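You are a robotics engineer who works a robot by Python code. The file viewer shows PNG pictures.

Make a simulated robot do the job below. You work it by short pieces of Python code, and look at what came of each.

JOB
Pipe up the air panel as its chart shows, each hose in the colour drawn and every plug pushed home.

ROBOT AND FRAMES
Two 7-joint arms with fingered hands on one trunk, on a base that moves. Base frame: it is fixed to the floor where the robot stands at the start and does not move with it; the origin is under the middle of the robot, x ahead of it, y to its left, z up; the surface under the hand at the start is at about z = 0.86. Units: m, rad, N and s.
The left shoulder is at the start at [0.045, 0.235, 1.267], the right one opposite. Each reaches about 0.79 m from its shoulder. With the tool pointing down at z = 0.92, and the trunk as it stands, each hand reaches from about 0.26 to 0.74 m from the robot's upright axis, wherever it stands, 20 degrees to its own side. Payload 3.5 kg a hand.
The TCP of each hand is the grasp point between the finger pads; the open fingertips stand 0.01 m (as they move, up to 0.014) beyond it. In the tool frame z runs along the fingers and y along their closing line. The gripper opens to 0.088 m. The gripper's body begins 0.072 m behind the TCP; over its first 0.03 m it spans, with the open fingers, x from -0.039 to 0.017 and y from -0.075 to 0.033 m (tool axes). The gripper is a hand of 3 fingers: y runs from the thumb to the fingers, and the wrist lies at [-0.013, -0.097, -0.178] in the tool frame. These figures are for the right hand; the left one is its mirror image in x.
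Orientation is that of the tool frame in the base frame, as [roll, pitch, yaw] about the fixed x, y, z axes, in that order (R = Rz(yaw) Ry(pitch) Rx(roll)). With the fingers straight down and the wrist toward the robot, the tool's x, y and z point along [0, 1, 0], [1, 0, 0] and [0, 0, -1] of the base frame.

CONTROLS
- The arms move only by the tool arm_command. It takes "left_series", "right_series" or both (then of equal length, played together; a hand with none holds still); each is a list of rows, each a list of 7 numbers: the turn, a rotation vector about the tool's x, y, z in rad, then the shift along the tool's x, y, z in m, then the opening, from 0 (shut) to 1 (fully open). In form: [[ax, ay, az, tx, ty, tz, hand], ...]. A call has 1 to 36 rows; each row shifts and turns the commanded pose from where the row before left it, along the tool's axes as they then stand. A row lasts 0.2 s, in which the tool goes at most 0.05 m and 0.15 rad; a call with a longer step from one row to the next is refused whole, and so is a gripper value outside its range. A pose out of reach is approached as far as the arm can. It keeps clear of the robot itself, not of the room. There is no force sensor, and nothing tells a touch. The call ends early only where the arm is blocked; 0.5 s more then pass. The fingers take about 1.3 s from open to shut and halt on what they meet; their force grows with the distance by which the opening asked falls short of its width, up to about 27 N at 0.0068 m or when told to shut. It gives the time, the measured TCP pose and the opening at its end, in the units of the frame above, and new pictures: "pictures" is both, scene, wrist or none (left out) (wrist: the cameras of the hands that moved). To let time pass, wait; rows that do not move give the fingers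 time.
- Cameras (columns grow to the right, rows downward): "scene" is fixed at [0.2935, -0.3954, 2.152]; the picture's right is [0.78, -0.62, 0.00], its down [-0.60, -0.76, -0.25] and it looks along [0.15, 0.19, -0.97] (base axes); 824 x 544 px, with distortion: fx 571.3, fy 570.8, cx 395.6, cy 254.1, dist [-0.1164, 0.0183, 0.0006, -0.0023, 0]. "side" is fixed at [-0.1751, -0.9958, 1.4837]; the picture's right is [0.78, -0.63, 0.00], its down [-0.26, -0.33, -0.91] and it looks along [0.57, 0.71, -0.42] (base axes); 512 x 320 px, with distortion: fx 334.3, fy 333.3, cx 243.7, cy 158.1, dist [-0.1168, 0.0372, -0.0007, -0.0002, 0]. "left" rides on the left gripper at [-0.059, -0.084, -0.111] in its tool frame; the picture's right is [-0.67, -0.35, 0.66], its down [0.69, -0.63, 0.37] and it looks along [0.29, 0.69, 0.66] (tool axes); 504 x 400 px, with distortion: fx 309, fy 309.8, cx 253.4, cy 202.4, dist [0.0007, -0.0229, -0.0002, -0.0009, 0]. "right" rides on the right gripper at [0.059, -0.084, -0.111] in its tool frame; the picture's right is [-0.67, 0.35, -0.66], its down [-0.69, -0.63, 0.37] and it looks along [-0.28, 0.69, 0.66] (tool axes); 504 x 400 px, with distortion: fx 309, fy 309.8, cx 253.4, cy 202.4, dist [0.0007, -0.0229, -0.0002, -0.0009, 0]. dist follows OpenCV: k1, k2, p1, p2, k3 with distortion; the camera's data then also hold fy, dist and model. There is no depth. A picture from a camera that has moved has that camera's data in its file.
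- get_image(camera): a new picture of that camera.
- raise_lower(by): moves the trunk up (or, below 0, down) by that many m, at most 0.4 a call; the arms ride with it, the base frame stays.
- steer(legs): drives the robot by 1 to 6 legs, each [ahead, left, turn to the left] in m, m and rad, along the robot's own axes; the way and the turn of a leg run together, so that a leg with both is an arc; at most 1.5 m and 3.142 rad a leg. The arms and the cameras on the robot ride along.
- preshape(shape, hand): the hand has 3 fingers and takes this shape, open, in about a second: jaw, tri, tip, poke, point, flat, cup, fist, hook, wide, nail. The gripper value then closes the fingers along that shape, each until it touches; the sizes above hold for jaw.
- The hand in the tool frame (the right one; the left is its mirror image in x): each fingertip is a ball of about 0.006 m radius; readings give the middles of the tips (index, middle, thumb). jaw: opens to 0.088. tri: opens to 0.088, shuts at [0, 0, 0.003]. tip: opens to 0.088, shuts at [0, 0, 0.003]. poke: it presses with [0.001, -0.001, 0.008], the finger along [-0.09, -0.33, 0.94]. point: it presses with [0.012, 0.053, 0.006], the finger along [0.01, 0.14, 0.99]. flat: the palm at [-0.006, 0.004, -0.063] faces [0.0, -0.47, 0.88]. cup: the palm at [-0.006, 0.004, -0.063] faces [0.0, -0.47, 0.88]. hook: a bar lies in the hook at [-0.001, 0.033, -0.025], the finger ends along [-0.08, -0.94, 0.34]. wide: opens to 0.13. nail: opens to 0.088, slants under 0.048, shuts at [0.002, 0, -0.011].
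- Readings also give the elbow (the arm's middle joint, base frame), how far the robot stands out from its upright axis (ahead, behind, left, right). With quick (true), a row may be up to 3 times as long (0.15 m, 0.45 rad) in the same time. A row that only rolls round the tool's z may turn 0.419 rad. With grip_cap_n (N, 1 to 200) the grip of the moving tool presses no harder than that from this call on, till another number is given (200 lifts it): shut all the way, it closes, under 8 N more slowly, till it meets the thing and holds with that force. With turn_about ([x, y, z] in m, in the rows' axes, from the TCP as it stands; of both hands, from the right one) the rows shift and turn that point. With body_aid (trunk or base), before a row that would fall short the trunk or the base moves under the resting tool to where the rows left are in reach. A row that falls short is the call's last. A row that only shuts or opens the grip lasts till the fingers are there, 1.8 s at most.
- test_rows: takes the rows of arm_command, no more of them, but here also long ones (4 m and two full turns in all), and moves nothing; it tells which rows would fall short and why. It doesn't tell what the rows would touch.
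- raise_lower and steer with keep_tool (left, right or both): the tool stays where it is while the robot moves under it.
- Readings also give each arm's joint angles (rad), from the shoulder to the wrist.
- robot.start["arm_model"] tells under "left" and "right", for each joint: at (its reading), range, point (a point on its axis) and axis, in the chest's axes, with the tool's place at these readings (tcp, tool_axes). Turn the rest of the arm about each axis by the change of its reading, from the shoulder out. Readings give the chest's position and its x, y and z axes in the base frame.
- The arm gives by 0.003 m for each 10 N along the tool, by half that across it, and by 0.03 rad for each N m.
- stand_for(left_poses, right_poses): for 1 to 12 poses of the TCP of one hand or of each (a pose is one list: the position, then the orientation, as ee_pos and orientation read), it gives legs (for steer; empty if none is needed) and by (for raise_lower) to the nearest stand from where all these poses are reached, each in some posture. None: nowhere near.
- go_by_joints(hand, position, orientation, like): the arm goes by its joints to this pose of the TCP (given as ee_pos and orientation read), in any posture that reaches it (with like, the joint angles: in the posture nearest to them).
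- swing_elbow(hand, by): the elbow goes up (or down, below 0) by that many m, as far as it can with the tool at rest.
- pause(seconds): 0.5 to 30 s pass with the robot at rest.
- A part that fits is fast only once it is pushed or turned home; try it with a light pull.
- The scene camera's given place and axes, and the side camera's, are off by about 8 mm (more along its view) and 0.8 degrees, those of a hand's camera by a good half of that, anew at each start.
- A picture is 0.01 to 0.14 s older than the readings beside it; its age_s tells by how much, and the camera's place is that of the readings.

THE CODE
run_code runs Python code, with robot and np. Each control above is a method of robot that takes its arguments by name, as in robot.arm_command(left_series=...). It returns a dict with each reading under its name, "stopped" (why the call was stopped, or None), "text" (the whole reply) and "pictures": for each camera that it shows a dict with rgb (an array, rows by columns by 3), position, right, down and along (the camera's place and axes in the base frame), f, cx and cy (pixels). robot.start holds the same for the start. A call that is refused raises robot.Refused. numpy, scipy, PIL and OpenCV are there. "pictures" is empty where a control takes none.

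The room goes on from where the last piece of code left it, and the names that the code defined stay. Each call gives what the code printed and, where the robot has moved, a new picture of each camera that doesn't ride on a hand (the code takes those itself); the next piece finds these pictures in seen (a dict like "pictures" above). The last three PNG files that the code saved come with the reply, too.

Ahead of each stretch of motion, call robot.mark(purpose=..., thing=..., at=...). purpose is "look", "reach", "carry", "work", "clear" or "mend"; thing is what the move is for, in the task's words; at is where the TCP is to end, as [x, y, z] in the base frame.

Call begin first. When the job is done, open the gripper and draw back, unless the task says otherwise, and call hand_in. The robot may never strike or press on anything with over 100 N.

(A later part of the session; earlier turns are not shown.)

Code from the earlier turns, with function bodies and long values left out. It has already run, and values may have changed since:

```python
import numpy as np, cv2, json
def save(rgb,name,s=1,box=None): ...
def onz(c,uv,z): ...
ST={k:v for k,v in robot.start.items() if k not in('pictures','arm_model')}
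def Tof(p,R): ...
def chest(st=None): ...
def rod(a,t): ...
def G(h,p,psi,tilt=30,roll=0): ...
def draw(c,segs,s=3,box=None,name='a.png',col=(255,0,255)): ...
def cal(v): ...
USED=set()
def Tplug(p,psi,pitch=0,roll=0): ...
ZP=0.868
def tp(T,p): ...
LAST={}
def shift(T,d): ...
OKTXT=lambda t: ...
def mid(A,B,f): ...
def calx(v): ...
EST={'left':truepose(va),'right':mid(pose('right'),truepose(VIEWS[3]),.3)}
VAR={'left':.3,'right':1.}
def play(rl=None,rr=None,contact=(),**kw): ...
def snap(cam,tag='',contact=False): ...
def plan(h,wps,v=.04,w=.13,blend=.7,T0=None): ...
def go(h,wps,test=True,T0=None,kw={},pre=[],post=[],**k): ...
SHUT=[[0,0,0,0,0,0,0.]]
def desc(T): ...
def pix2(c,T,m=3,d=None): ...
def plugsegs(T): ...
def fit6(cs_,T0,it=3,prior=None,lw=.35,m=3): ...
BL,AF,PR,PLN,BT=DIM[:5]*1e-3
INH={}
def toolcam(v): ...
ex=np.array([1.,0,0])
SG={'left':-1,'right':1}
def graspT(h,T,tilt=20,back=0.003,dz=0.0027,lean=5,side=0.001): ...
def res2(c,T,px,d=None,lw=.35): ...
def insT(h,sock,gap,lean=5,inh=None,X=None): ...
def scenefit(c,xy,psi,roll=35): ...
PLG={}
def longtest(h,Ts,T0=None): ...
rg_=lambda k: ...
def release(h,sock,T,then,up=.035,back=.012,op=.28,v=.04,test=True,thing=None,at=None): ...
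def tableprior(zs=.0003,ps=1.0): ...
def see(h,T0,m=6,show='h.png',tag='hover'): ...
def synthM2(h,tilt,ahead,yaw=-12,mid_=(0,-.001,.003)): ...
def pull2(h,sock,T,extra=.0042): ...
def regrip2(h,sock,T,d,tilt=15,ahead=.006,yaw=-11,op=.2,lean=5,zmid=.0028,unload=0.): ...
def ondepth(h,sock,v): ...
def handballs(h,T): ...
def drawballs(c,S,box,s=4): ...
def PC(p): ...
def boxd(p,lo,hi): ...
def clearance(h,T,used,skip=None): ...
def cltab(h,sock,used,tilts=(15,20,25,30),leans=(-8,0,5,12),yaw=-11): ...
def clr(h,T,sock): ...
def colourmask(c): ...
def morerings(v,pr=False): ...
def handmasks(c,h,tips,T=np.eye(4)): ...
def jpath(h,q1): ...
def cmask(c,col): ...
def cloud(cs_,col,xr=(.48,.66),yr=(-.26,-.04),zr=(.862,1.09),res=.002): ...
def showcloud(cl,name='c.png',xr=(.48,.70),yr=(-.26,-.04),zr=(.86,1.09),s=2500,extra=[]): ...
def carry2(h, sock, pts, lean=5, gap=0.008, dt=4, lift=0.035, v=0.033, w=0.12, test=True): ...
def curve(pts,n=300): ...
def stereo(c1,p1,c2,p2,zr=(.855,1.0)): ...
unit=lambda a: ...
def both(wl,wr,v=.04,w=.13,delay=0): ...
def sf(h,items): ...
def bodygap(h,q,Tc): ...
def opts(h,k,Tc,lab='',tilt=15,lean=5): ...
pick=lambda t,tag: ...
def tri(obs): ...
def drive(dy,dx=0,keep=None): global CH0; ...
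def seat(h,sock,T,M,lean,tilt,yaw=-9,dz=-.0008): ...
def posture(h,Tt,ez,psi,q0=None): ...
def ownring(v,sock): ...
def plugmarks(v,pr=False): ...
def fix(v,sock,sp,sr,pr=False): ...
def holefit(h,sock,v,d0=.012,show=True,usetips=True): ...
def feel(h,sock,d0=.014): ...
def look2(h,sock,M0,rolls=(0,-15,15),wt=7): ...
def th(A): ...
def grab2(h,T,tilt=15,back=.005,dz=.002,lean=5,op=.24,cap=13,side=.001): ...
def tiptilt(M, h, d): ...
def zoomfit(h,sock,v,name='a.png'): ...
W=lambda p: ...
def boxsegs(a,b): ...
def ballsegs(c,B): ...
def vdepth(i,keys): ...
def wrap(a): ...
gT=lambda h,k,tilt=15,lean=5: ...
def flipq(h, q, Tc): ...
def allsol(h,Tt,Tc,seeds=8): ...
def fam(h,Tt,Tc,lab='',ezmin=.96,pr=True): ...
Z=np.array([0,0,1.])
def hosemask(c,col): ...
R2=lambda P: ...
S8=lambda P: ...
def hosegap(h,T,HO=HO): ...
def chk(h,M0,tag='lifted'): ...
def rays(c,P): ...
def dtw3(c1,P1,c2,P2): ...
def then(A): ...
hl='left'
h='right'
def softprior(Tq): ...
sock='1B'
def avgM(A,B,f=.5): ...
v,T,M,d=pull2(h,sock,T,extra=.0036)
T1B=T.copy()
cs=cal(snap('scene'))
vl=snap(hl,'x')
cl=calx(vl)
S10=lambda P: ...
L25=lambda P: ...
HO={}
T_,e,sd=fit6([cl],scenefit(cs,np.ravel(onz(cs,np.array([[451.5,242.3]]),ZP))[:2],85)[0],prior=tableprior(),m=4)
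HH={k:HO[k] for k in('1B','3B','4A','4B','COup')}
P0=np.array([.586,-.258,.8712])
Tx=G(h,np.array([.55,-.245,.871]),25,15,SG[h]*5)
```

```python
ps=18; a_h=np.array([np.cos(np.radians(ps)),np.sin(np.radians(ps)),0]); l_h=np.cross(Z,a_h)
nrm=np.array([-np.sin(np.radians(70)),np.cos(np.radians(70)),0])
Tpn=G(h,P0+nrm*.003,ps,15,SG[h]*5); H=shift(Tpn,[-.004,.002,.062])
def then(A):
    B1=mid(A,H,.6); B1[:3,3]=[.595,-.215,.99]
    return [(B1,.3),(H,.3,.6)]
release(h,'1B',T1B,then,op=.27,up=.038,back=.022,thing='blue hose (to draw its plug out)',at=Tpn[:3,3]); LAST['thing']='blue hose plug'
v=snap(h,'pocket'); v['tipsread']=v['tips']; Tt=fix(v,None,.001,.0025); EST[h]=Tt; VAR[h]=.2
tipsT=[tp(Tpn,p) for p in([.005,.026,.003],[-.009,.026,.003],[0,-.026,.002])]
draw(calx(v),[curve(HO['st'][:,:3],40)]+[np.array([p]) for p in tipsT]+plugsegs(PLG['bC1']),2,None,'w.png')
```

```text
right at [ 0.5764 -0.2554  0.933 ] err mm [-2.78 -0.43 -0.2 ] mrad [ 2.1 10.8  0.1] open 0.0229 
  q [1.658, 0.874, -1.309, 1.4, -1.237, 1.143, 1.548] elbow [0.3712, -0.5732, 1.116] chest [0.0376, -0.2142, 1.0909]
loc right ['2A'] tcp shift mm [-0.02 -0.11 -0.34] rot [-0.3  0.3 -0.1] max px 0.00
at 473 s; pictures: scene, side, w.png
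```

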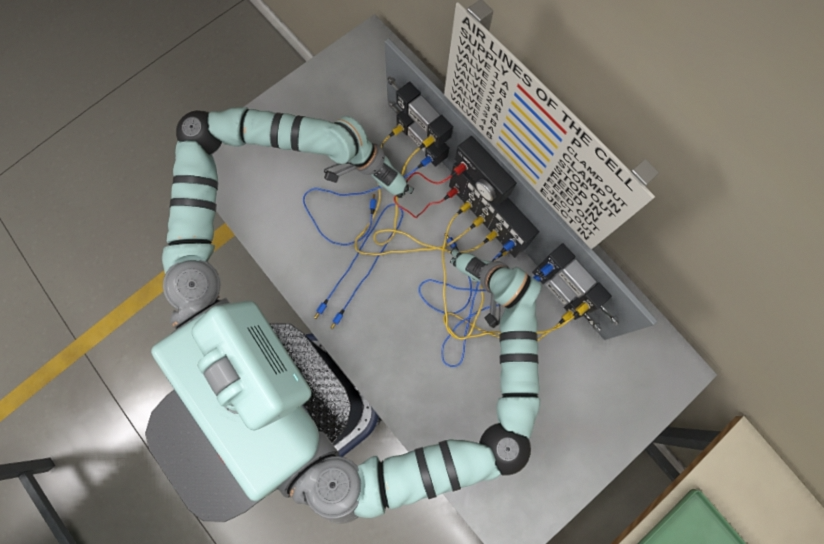

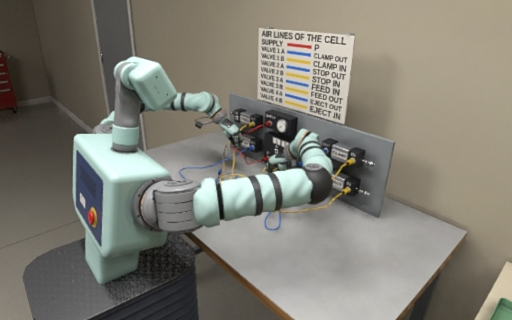

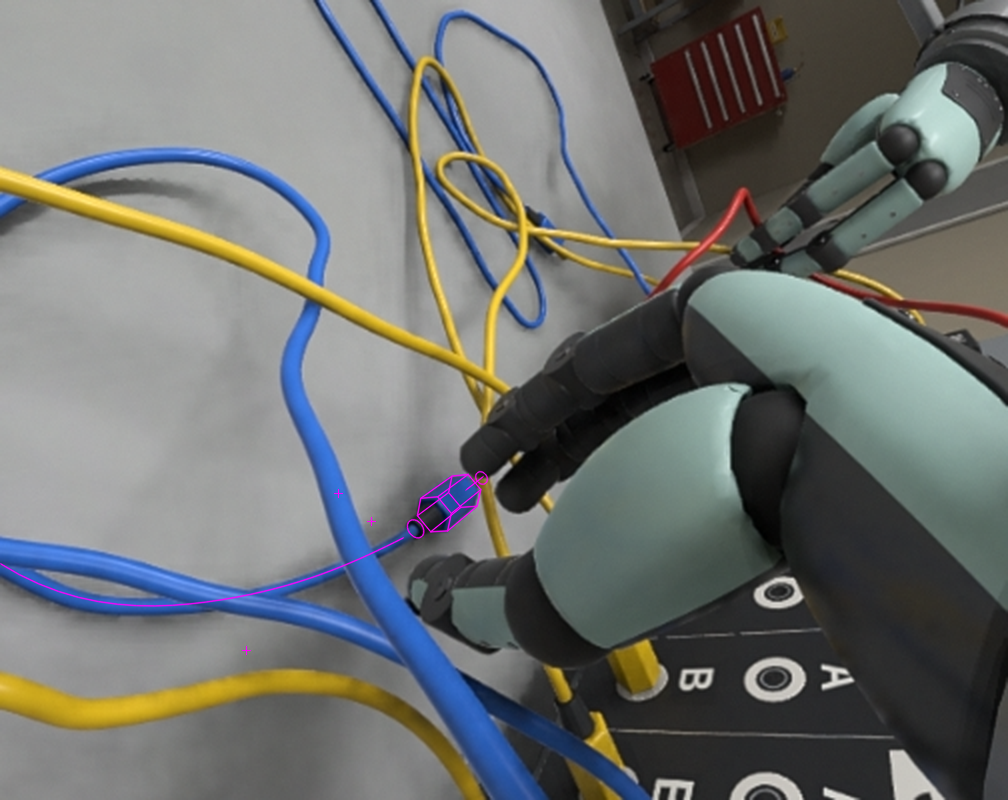

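```python
robot.mark(purpose='reach',thing='blue hose (to draw its plug out)',at=list(Tpn[:3,3]))
go(h,[(shift(Tpn,[0,0,.03]),.3),(shift(Tpn,[0,0,.012]),.46,.7),(shift(Tpn,[0,0,.0003]),.46,.5)],v=.018,blend=.4)
v0=snap(h,'straddle'); play(rr=SHUT,contact=(h,),grip_cap_n=5); v=snap(h,'pinch'); print(ST['right_opening'],ST['right_fingertips'],ST['right_ee_pos'])
save(np.hstack([cv2.resize(x['rgb'][100:400,60:400],None,fx=2.5,fy=2.5,interpolation=cv2.INTER_CUBIC) for x in(v0,v)]),'w.png')
```

```text
right at [ 0.5836 -0.2575  0.8724] err mm [ 0.42 -0.53  0.9 ] mrad [-1.  -2.6 -2.7] open 0.0379 
  q [1.557, 0.822, -1.326, 1.349, -1.251, 1.065, 1.485] elbow [0.3733, -0.5683, 1.0807] chest [0.0368, -0.214, 1.0915]
0.0 [[0.006, -0.0004, 0.0026], [-0.0085, 0.0017, 0.004], [-0.0006, -0.0018, 0.0032]] [0.5835, -0.2559, 0.8723]
at 477 s; pictures: scene, side, w.png
```

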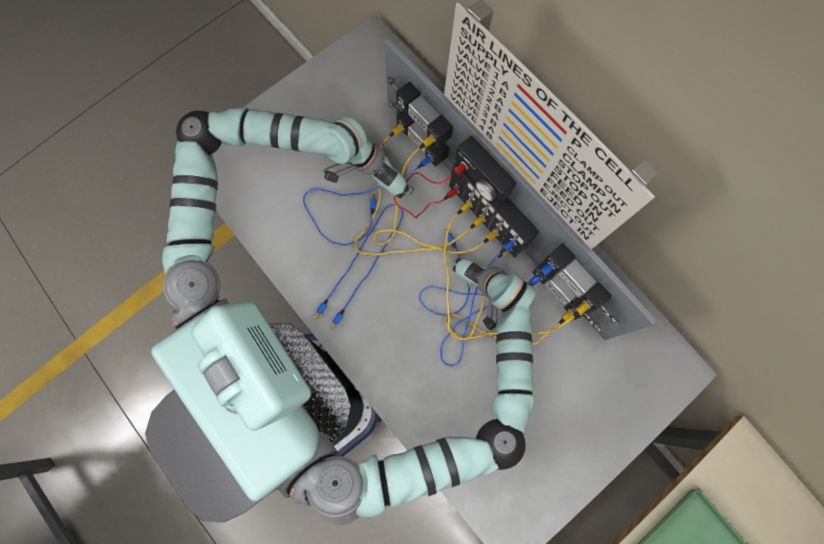

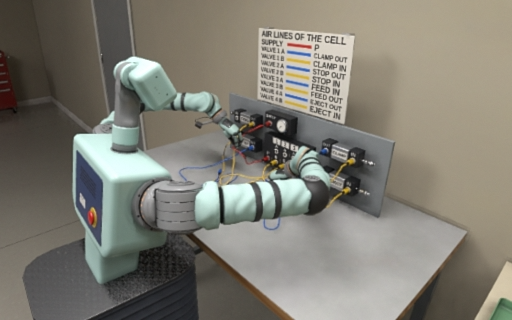

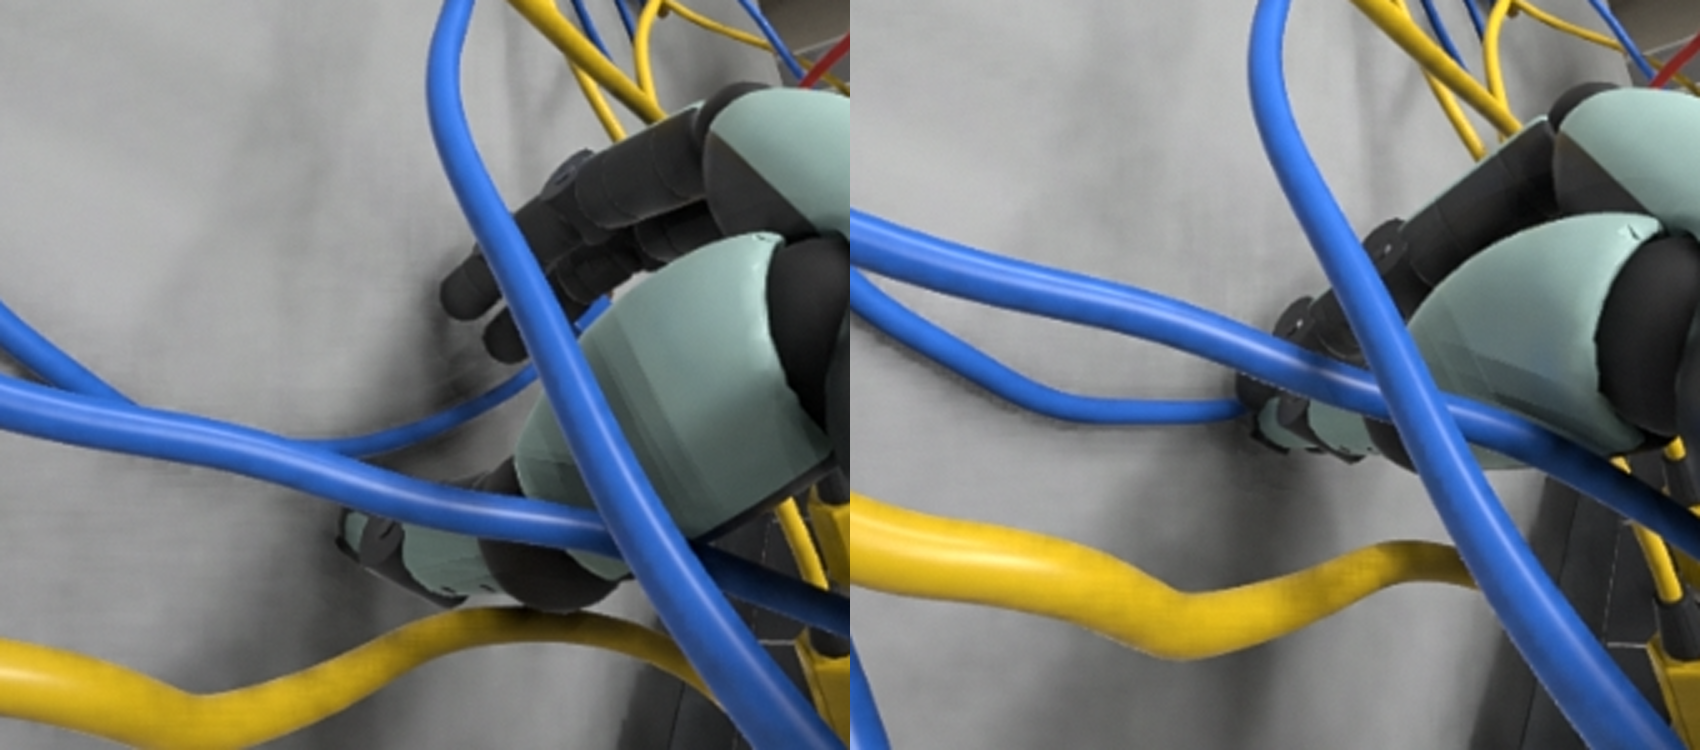

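```python
Tend=G(h,np.array([.487,-.277,EST[h][2,3]-.0003]),16,15,SG[h]*5)
robot.mark(purpose='work',thing='blue hose (draw its plug out)',at=list(Tend[:3,3]))
Tm=mid(EST[h],Tend,.45); rows,_=plan(h,[(Tm,0)],v=.018); play(rr=rows,contact=(h,))
vl=snap(hl,'x'); save(cv2.resize(vl['rgb'][:260,200:460],None,fx=4,fy=4,interpolation=cv2.INTER_CUBIC),'w.png')
```

```text
at 478 s; pictures: scene, side, w.png
```

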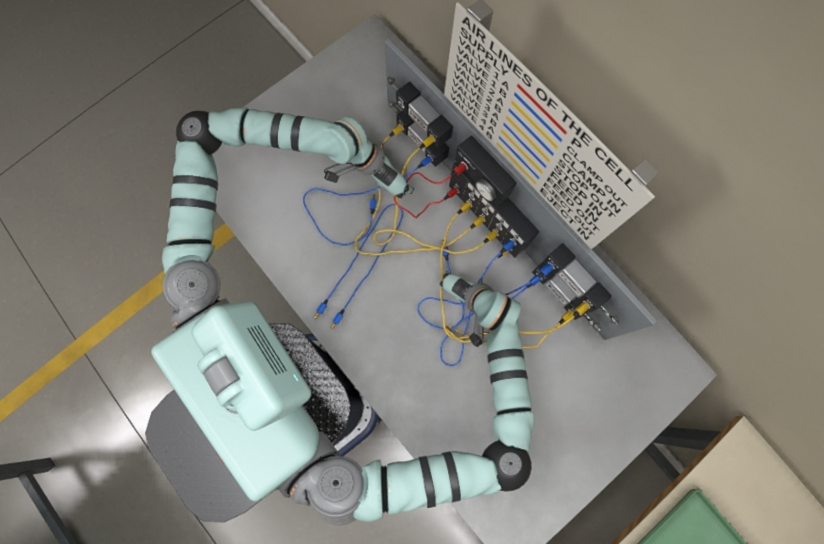

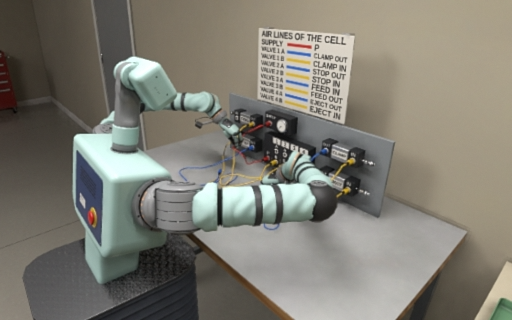

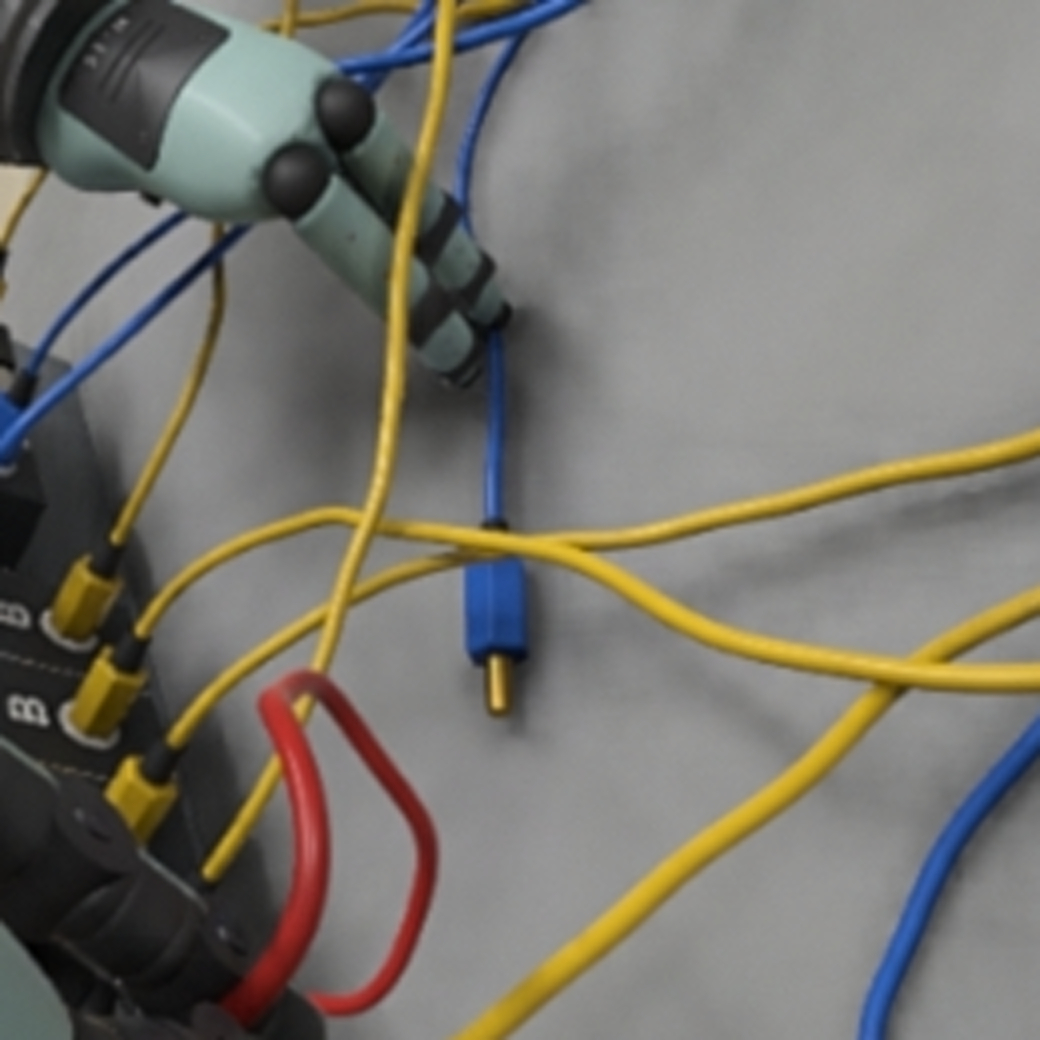

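```python
cl=calx(vl); cl['occ']=hosemask(cl,'y')|hosemask(cl,'r')
p=np.ravel(onz(cl,np.array([[200+496/4,605/4]]),ZP)); T_,e,sd=fit6([cl],Tplug(p,np.radians(57),0,np.radians(35)),prior=tableprior(),m=4); print(desc(T_),e,EST[h][:3,3])
def tract(pc,path):
    q=np.array(path[0],float); pc=np.array(pc,float); L=np.linalg.norm(pc-q)
    for a,b in zip(path[:-1],path[1:]):
        for f in np.linspace(0,1,50): q=np.array(a)*(1-f)+np.array(b)*f; pc=q+L*unit(pc-q)
    d=pc-q; return np.round(pc,3),round(np.degrees(np.arctan2(d[1],d[0])),1),round(L,3)
q0=EST[h][:2,3]
for path in([(.487,-.277)],[(.525,-.295),(.485,-.295)],[(.53,-.305),(.48,-.295)],[(.53,-.30),(.49,-.29)],[(.53,-.30),(.475,-.28)]): print(path,tract(T_[:2,3],[q0]+path))
```

```text
c [ 0.5771 -0.1893  0.8685] yaw 63.8 pitch 0.3 roll 33.4 tip [ 0.5891 -0.1648  0.8687] 0.7606576874573929 [ 0.5401 -0.266   0.8715]
[(0.487, -0.277)] (array([ 0.551, -0.221]), np.float64(41.1), np.float64(0.085))
[(0.525, -0.295), (0.485, -0.295)] (array([ 0.548, -0.237]), np.float64(42.5), np.float64(0.085))
[(0.53, -0.305), (0.48, -0.295)] (array([ 0.547, -0.242]), np.float64(38.1), np.float64(0.085))
[(0.53, -0.3), (0.49, -0.29)] (array([ 0.553, -0.233]), np.float64(41.9), np.float64(0.085))
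[(0.53, -0.3), (0.475, -0.28)] (array([ 0.548, -0.236]), np.float64(31.4), np.float64(0.085))
at 478 s; pictures: none, as the robot has not moved
```

```python
zz=EST[h][2,3]; W1=G(h,np.array([.533,-.312,zz]),20,15,SG[h]*5); W2=G(h,np.array([.482,-.298,zz]),22,15,SG[h]*5)
robot.mark(purpose='work',thing='blue hose (draw its plug out)',at=list(W2[:3,3]))
rows,_=plan(h,[(W1,0),(W2,0)],v=.018,blend=.4); t=robot.test_rows(right_series=rows)['text']; assert OKTXT(t),t
play(rr=rows,contact=(h,))
vl=snap(hl,'x'); save(cv2.resize(vl['rgb'][:260,200:460],None,fx=4,fy=4,interpolation=cv2.INTER_CUBIC),'w.png')
```

```text
at 480 s; pictures: scene, side, w.png
```

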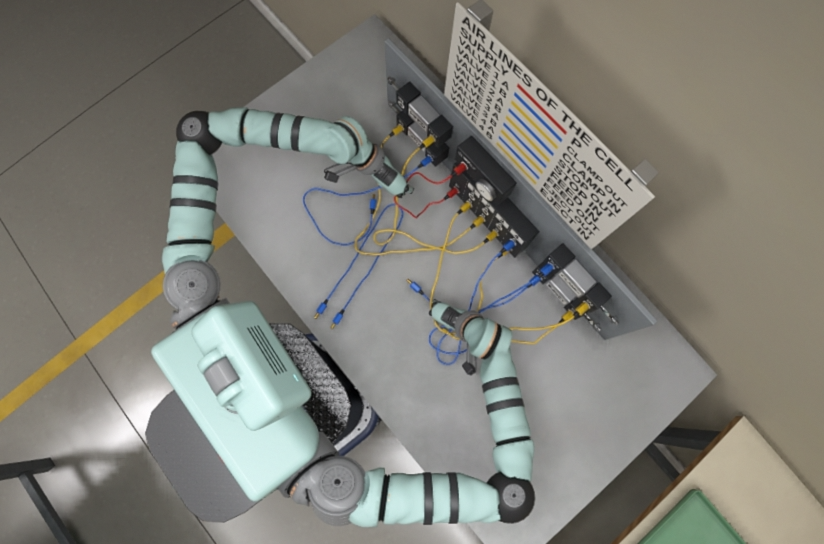

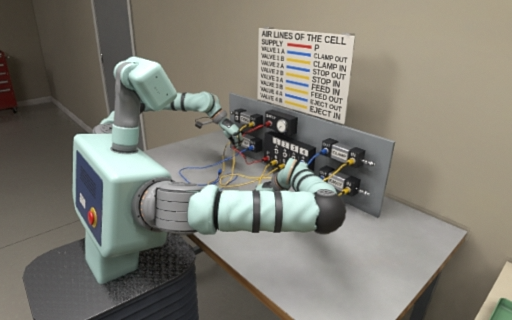

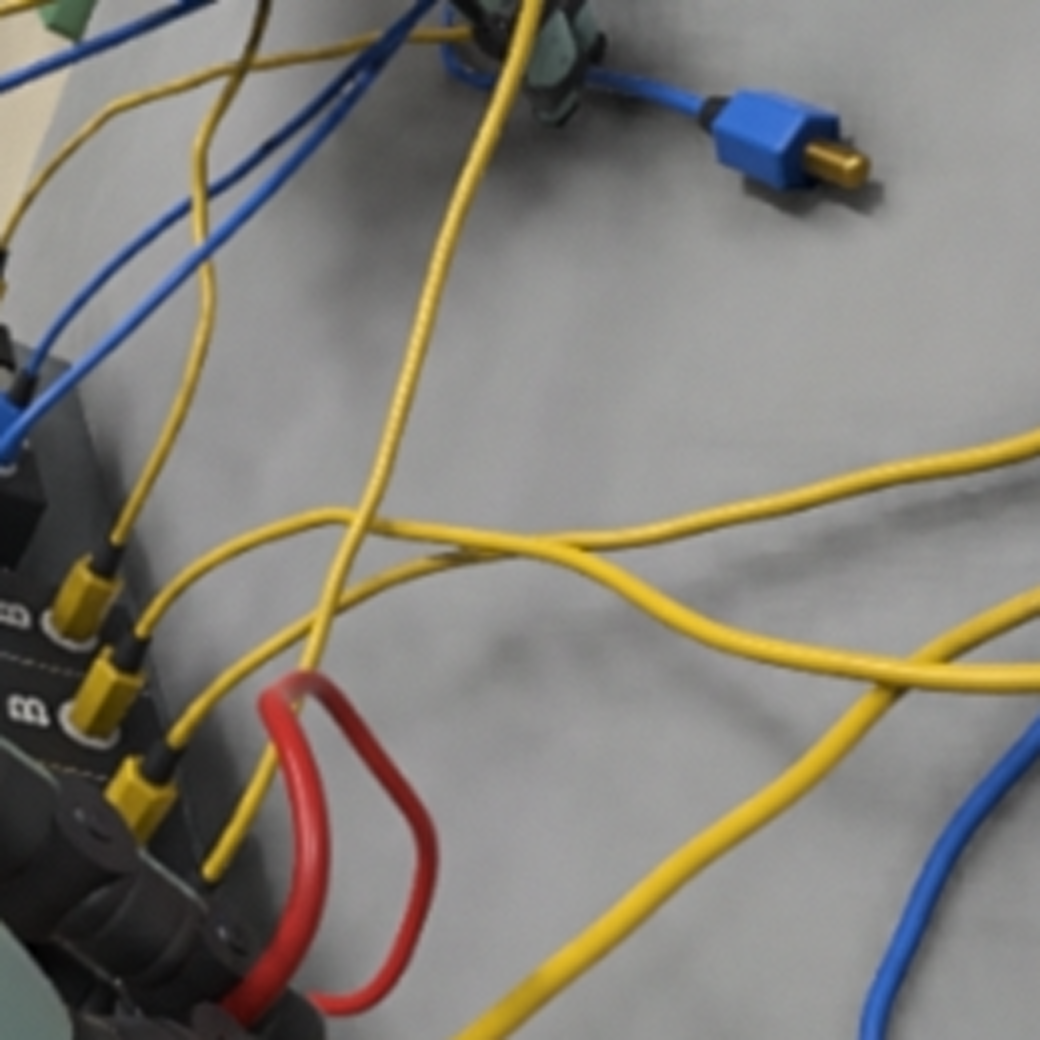

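```python
cs=cal(snap('scene')); draw(cs,[],7,(370,230,530,385),'s1.png')
cl=calx(vl); cl['occ']=hosemask(cl,'y')|hosemask(cl,'r')
T0,e=scenefit(cs,np.ravel(onz(cs,np.array([[416.5,289.]]),ZP))[:2],95); res=[]
for ro in(0,20,40):
    T_,e,sd=fit6([cl,cs],T0@Tof([0,0,0],rod(ex,np.radians(ro))),prior=softprior,m=4); res.append((e,T_)); print(desc(T_),e)
PLG['bC1']=min(res,key=lambda t:t[0])[1]; fam(h,gT(h,'bC1'),chest(),'bC1'); print(clr(h,gT(h,'bC1'),None),hosegap(h,gT(h,'bC1'),HH))
v=snap(h,'x'); save(cv2.resize(v['rgb'],None,fx=2,fy=2,interpolation=cv2.INTER_CUBIC),'r.png')
```

```text
c [ 0.4684 -0.2133  0.869 ] yaw 98.7 pitch -0.5 roll 32.7 tip [ 0.4642 -0.1863  0.8688] 0.7626521765667699
c [ 0.4681 -0.2133  0.869 ] yaw 98.6 pitch -0.4 roll 54.8 tip [ 0.4641 -0.1863  0.8688] 0.6426058648470148
c [ 0.4681 -0.2134  0.8689] yaw 98.6 pitch -0.5 roll 54.8 tip [ 0.4641 -0.1863  0.8687] 0.6422866899831103
bC1 right   [-1] 0.24 [2.12, 0.32, -2.29, 1.07, -2.62, -1.86, -2.24] elb [0.39, -0.39, 1.18]  [+1] 0.82 [1.83, 0.45, -1.68, 1.08, -1.32, 2.04, -0.04] elb [0.4, -0.44, 1.12]
plugs 47 gauge 53 valves 54 1B 12 3B 54 4A -3 4B 29 COup 11
at 480 s; pictures: s1.png, r.png
```

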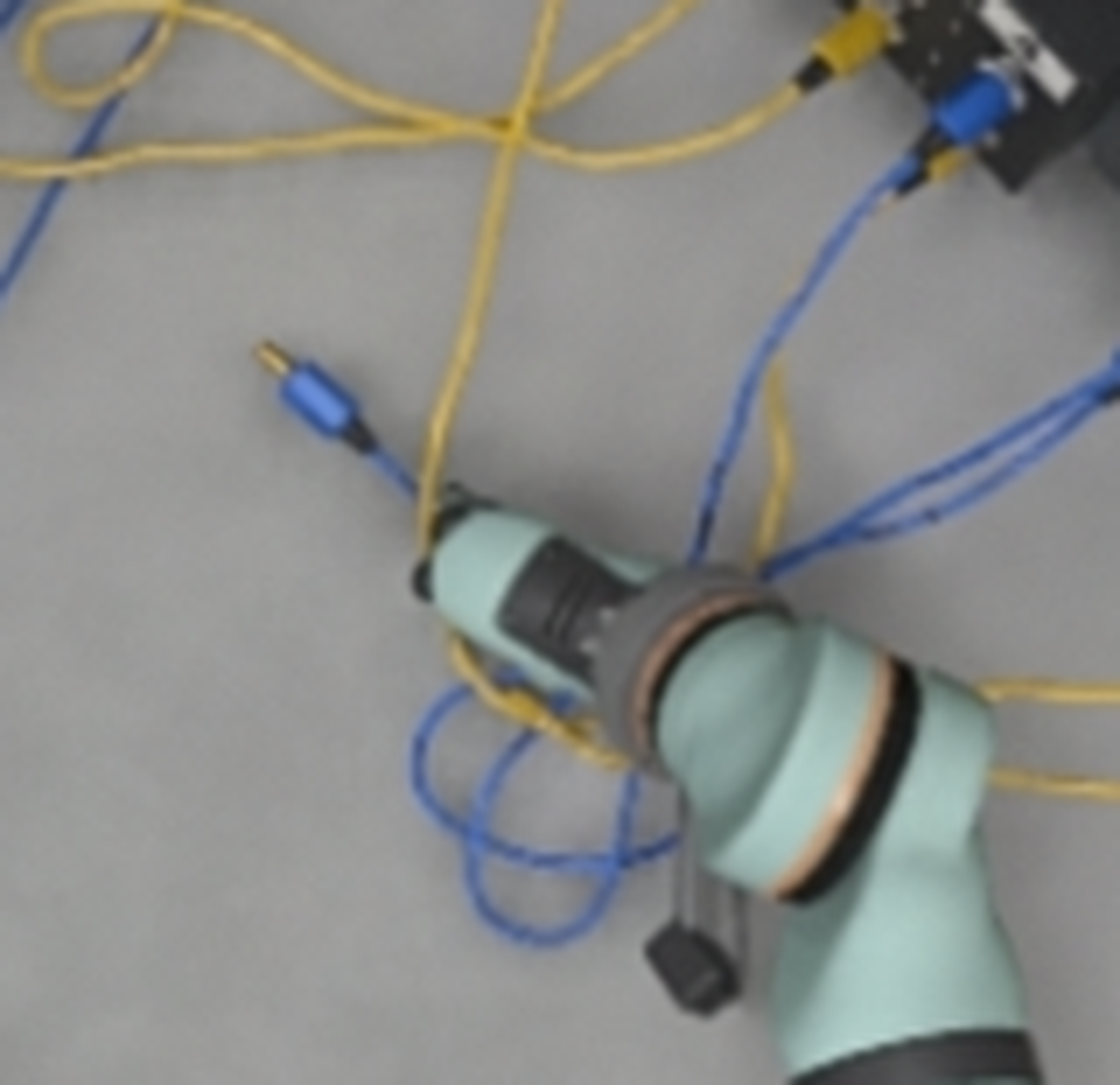

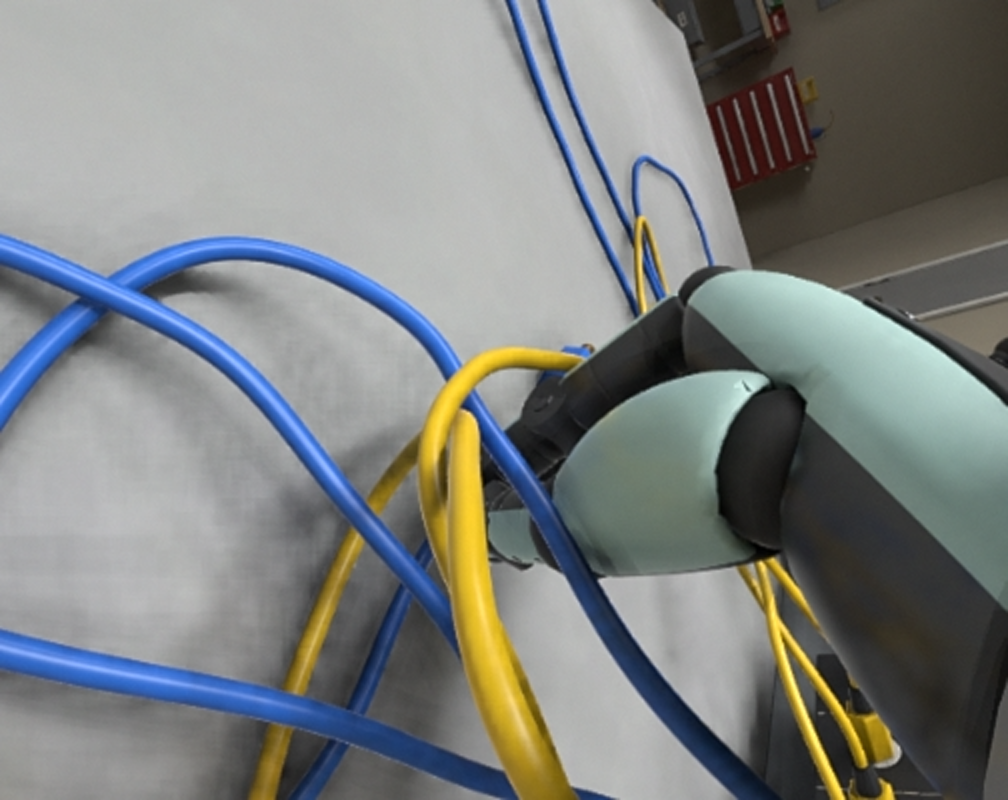

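```python
Tg=graspT(h,PLG['bC1'],17,.0054,.002,5,.0005); H=shift(Tg,[0,0,.044]); A=EST[h].copy()
B1=shift(A,[.012,.003,.05]); B2=mid(A,H,.25); B2[:3,3]=[.492,-.28,.975]; B3=mid(A,H,.9); B3[:3,3]=[.465,-.225,.96]
print(longtest(h,[B1,B2,B3,H,Tg]))
robot.mark(purpose='reach',thing='blue hose plug',at=list(Tg[:3,3]))
go(h,[(B1,.14,.6),(B2,.16),(B3,.24),(H,.24,.6)],v=.035,pre=[[0,0,0,0,0,0,.14]])
cs=cal(snap('scene')); v,Tp,e=see(h,PLG['bC1'])
```

```text
every row is in reach
right at [ 0.4689 -0.2183  0.9135] err mm [ 0.44  0.48 -1.03] mrad [1.3 1.5 0.3] open 0.0196 
  q [1.831, 0.517, -1.532, 1.134, -1.405, 2.14, -0.017] elbow [0.3968, -0.46, 1.1283] chest [0.038, -0.2141, 1.091]
plug c [ 0.463  -0.2086  0.8686] yaw 117.3 pitch -0.3 roll 30.3 tip [ 0.4505 -0.1843  0.8684] e 1.30 moved 7.0 mm
at 485 s; pictures: scene, side, h.png
```

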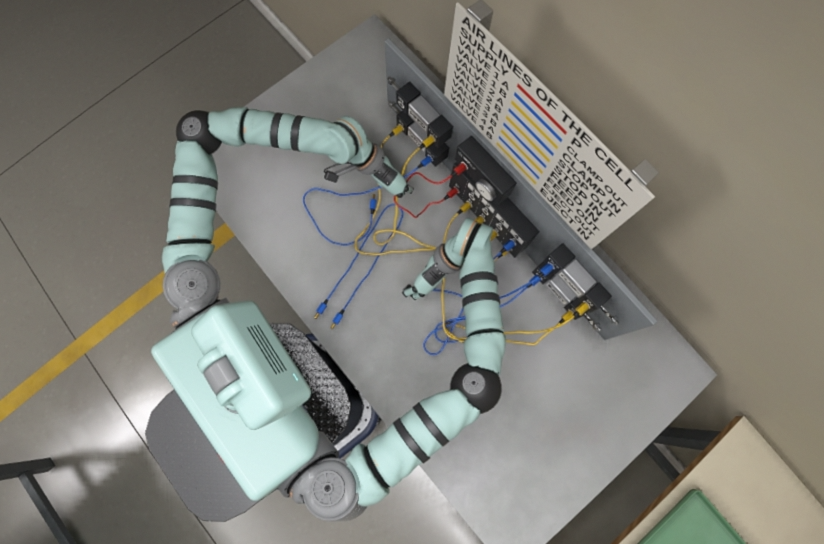

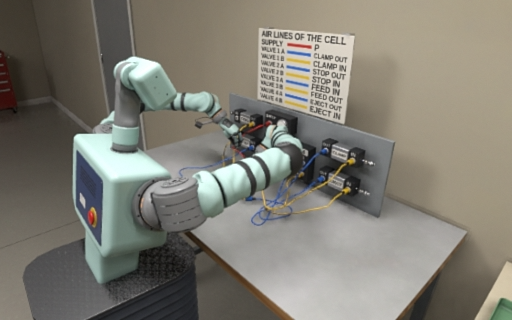

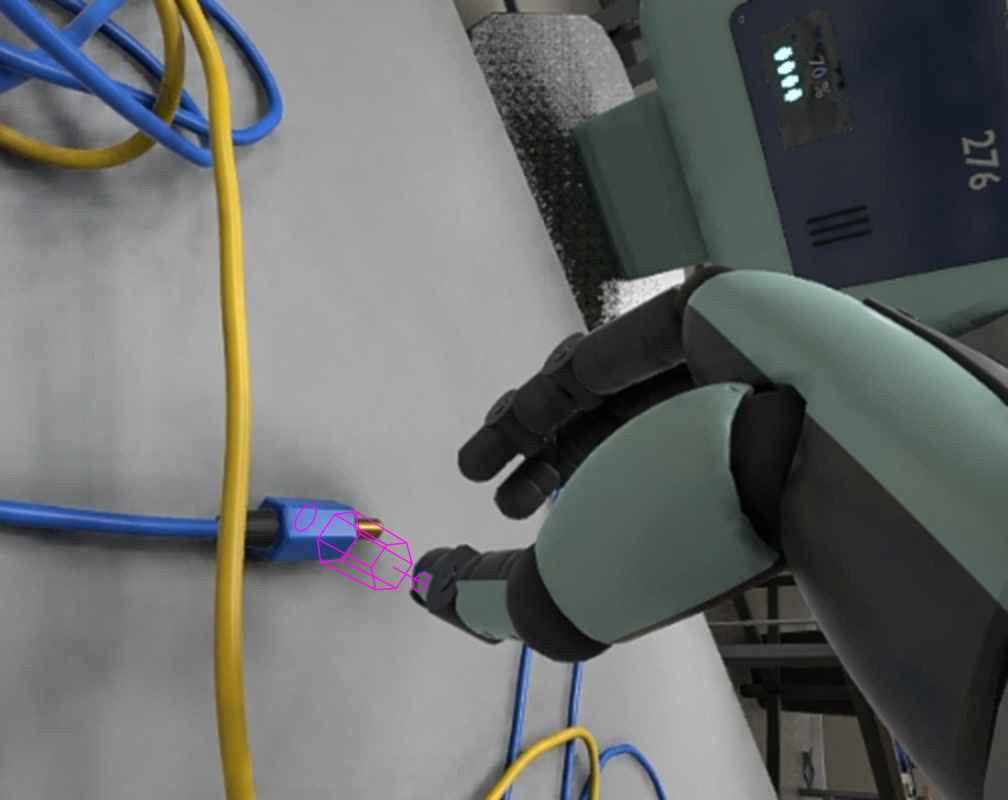

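```python
c=calx(v); c['occ'],c['nolum']=handmasks(toolcam(v),h,v['tips']); c['occ']=c['occ']|(cv2.dilate((hosemask(c,'y')&(np.arange(504)[None]<135)).astype(np.uint8),np.ones((3,3),np.uint8))>0)
def initplug(c,boot,tip):
    A,B=onz(c,np.array([boot,tip],float),ZP); a=unit(B-A); print('len %.1f'%(np.linalg.norm(B-A)*1e3)); return Tplug(B-a*(BL/2+PLN),np.arctan2(a[1],a[0]),0,0)
def fitplug(cs_,T0,prior=None,m=5):
    res=[]
    for ro in(0,20,40):
        T_,e,sd=fit6(cs_,T0@Tof([0,0,0],rod(ex,np.radians(ro))),prior=prior or softprior,m=m); res.append((sum(np.sum(np.sqrt(1+res2(c_,T_,pix2(c_,T0,6))**2)) for c_ in cs_),T_,e))
    b=min(res,key=lambda t:t[0]); print(desc(b[1]),'%.2f'%b[2]); return b[1]
Tp=fitplug([c],initplug(c,(111,263.5),(190,263.5))); draw(c,plugsegs(Tp),6,(80,220,230,310),'a.png'); PLG['bC1']=Tp
fam(h,gT(h,'bC1',17),chest(),'bC1')
vl=snap(hl,'x'); cl=calx(vl); save(cv2.resize(vl['rgb'],None,fx=2.5,fy=2.5,interpolation=cv2.INTER_CUBIC),'w.png')
Tg=graspT(h,Tp,17,.0054,.002,5,.0005); print(clr(h,Tg,None),hosegap(h,Tg,HH)); print(longtest(h,[shift(Tg,[0,0,.03]),Tg]))
```

```text
len 51.7
c [ 0.4757 -0.2276  0.869 ] yaw 140.2 pitch -1.0 roll 51.2 tip [ 0.4547 -0.2101  0.8685] 0.68
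bC1 right   [-1] 0.21 [2.11, 0.11, -2.35, 0.83, -2.65, -2.31, -2.56] elb [0.37, -0.33, 1.15]  [+1] 0.44 [2.01, 0.18, -2.07, 0.83, -1.54, 2.43, -1.08] elb [0.38, -0.35, 1.14]
plugs 27 gauge 44 valves 48 1B 8 3B 20 4A 51 4B 55 COup 39
every row is in reach
at 485 s; pictures: scene, side, a.png, w.png
```

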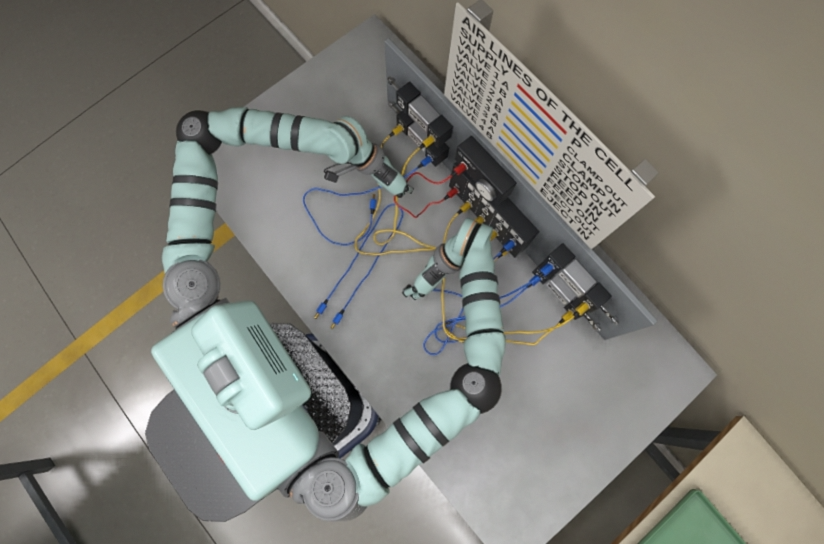

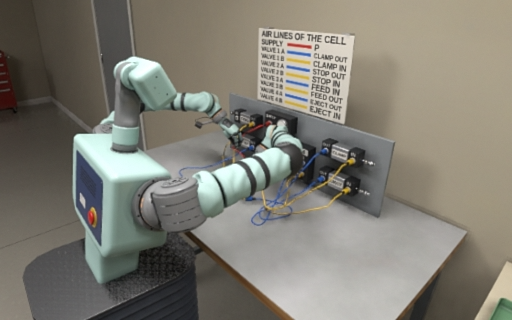

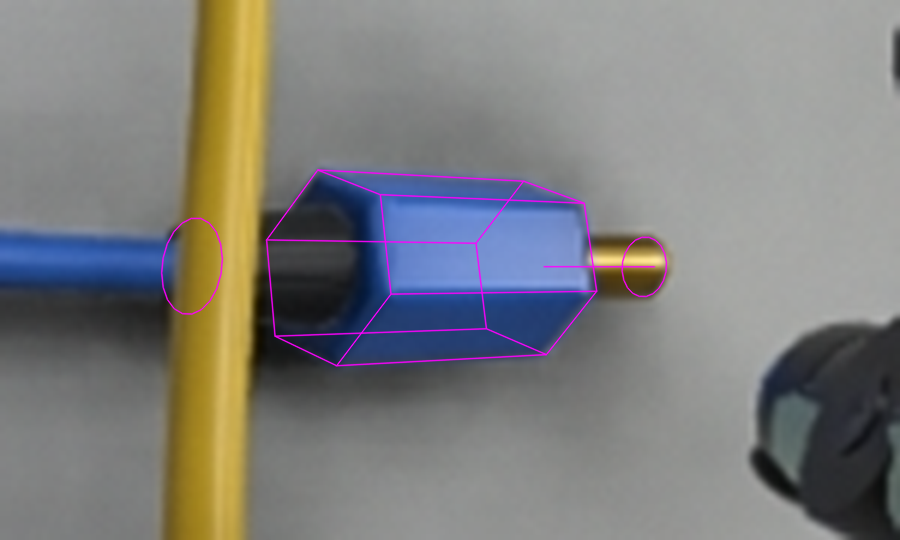

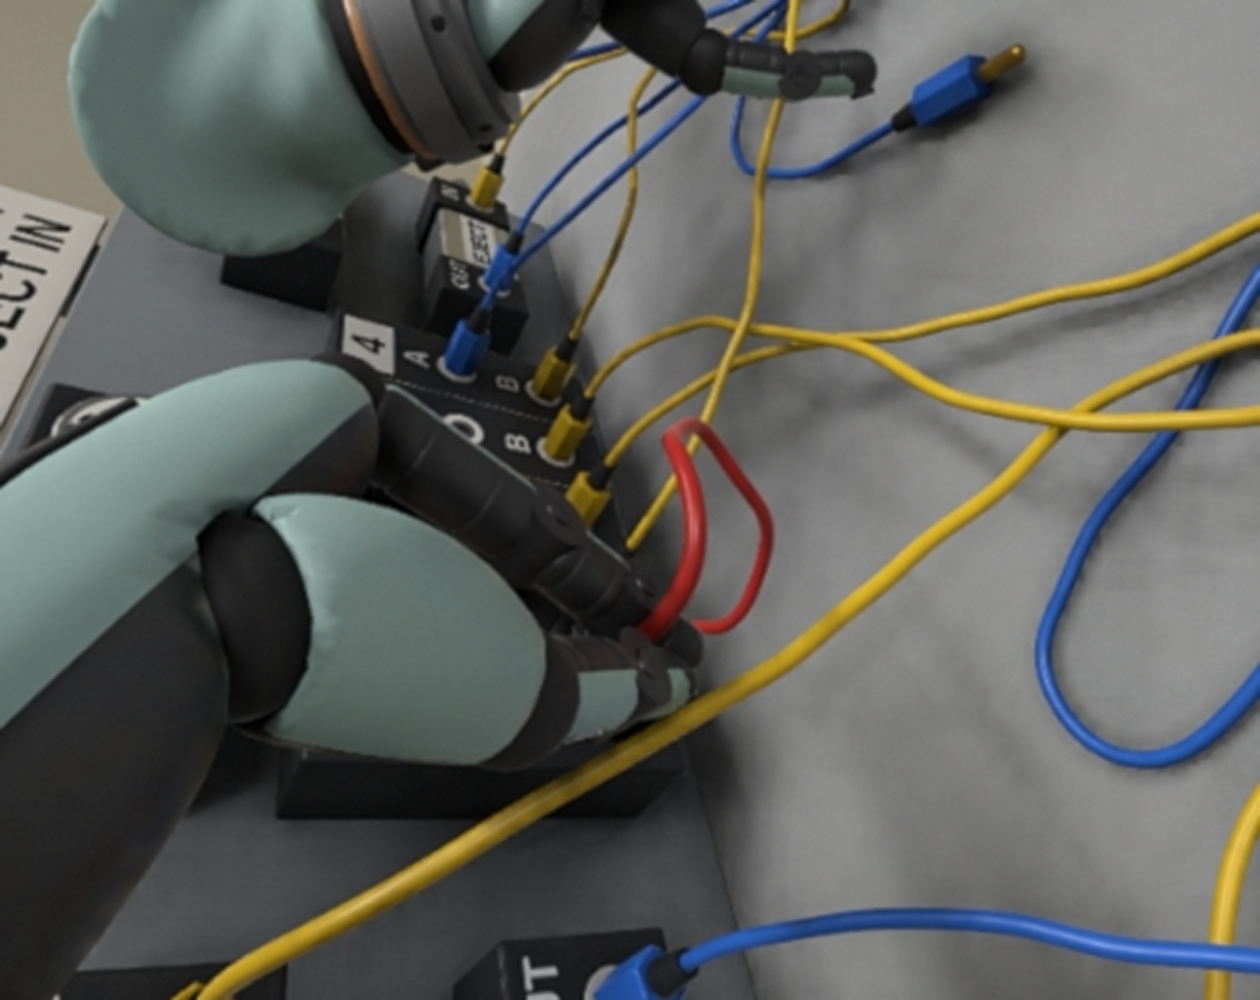

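```python
Tg=graspT(h,Tp,18,.0054,.002,5,.0005); robot.mark(purpose='reach',thing='blue hose plug',at=list(Tg[:3,3]))
go(h,[(shift(Tg,[0,0,.03]),.24)],v=.02,w=.13)
v=snap(h,'hover'); c=calx(v); c['occ'],c['nolum']=handmasks(toolcam(v),h,v['tips']); Tp=fitplug([c],Tp); draw(c,plugsegs(Tp),2,None,'h.png')
```

```text
right at [ 0.4791 -0.2328  0.9017] err mm [-0.45 -1.37  1.17] mrad [-4.7  0.2  2.6] open 0.0198 
  q [2.037, 0.241, -1.972, 0.876, -1.682, 2.559, -1.134] elbow [0.3849, -0.3672, 1.1565] chest [0.038, -0.2138, 1.0911]
c [ 0.4772 -0.2267  0.8693] yaw 141.7 pitch -2.0 roll 51.5 tip [ 0.4557 -0.2098  0.8683] 1.26
at 488 s; pictures: scene, side, h.png
```

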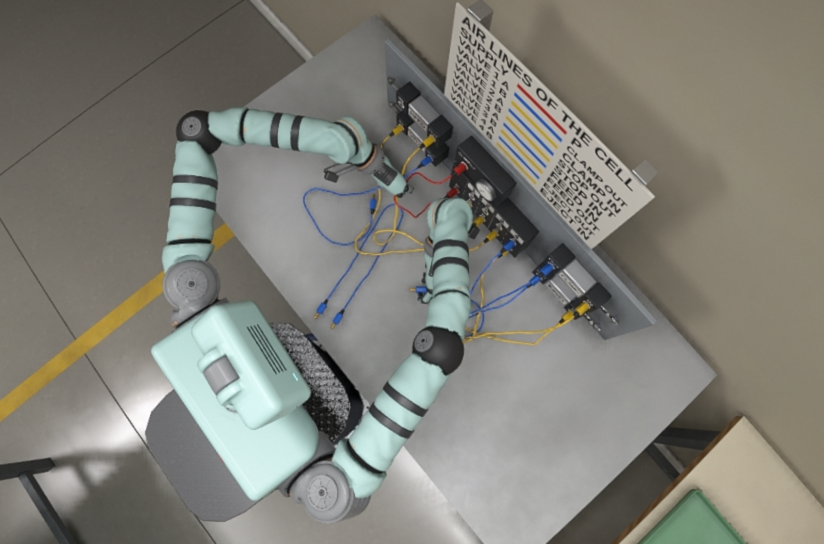

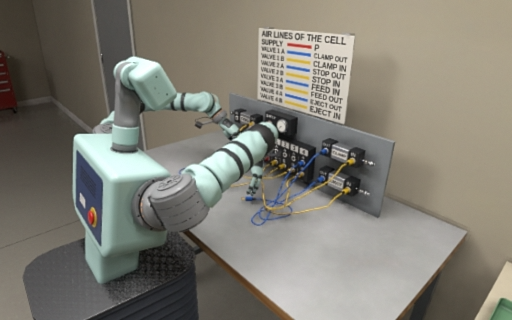

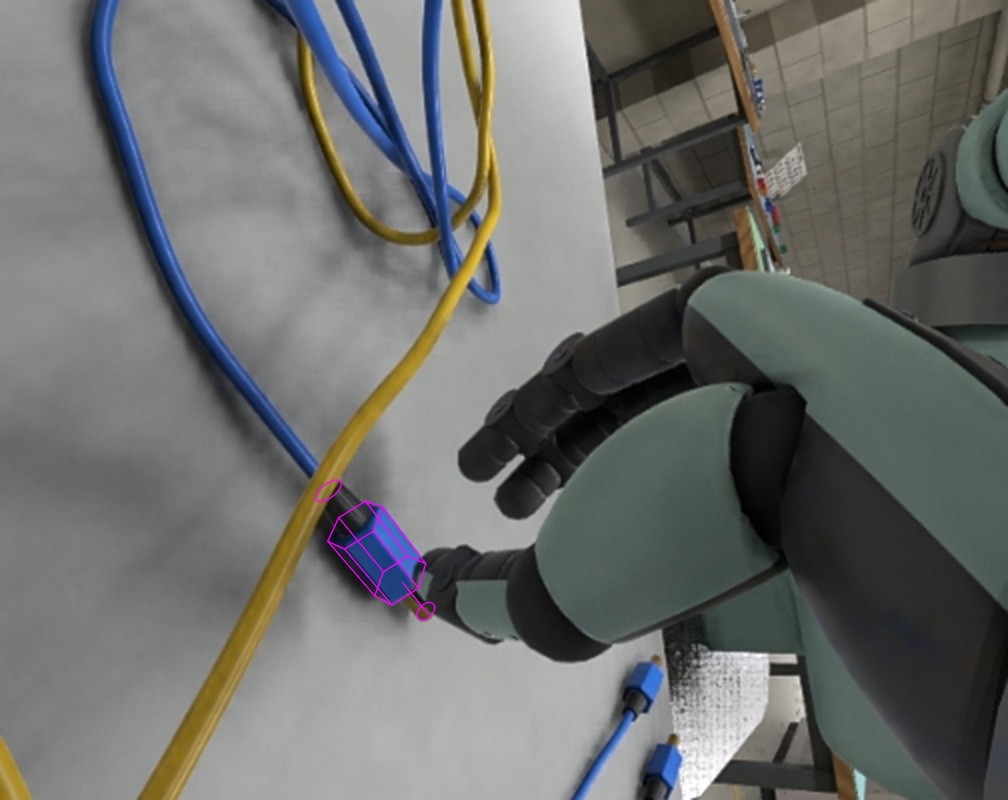

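```python
ym=hosemask(c,'y'); ym[295:,195:]=False
c['occ']=c['occ']|(cv2.dilate(ym.astype(np.uint8),np.ones((4,4),np.uint8))>0); Tp=fitplug([c],Tp)
Tg=graspT(h,Tp,18,.0054,.002,5,.0005)
r=go(h,[(shift(Tg,[0,0,.014]),.24),(Tg,.24,.5)],v=.016,blend=.4); play(rr=SHUT,contact=(h,),grip_cap_n=13)
M0=np.linalg.inv(EST[h])@Tp; Mh=chk(h,M0,'closed'); INH[h]=Mh; print(ST['right_fingertips'])
```

```text
c [ 0.4769 -0.2268  0.8691] yaw 140.9 pitch -0.7 roll 52.5 tip [ 0.4557 -0.2096  0.8688] 0.81
right at [ 0.4817 -0.2301  0.8715] err mm [0.89 0.5  0.97] mrad [ 3.  -2.5 -2.1] open 0.0203 
  q [1.974, 0.202, -1.967, 0.824, -1.688, 2.501, -1.112] elbow [0.3863, -0.3635, 1.1295] chest [0.0376, -0.2137, 1.0912]
in hand c(mm) [-4.5 -1.6  1.9] tilt 18.4 yaw 2.3 tip(mm) [-30.4  -0.5  10.5] e 2.04 tips [[-8.0, 11.8, -4.1], [5.6, 10.8, 0.8], [-3.2, -10.2, -3.4]] c [ 0.4785 -0.2261  0.8701] yaw 143.2 pitch -0.2 roll 12.4 
opening 0.0074
[[0.0052, 0.0092, 0.0035], [-0.0097, 0.0094, 0.004], [-0.0012, -0.0127, 0.0036]]
at 490 s; pictures: scene, side, a.png, w.png
```

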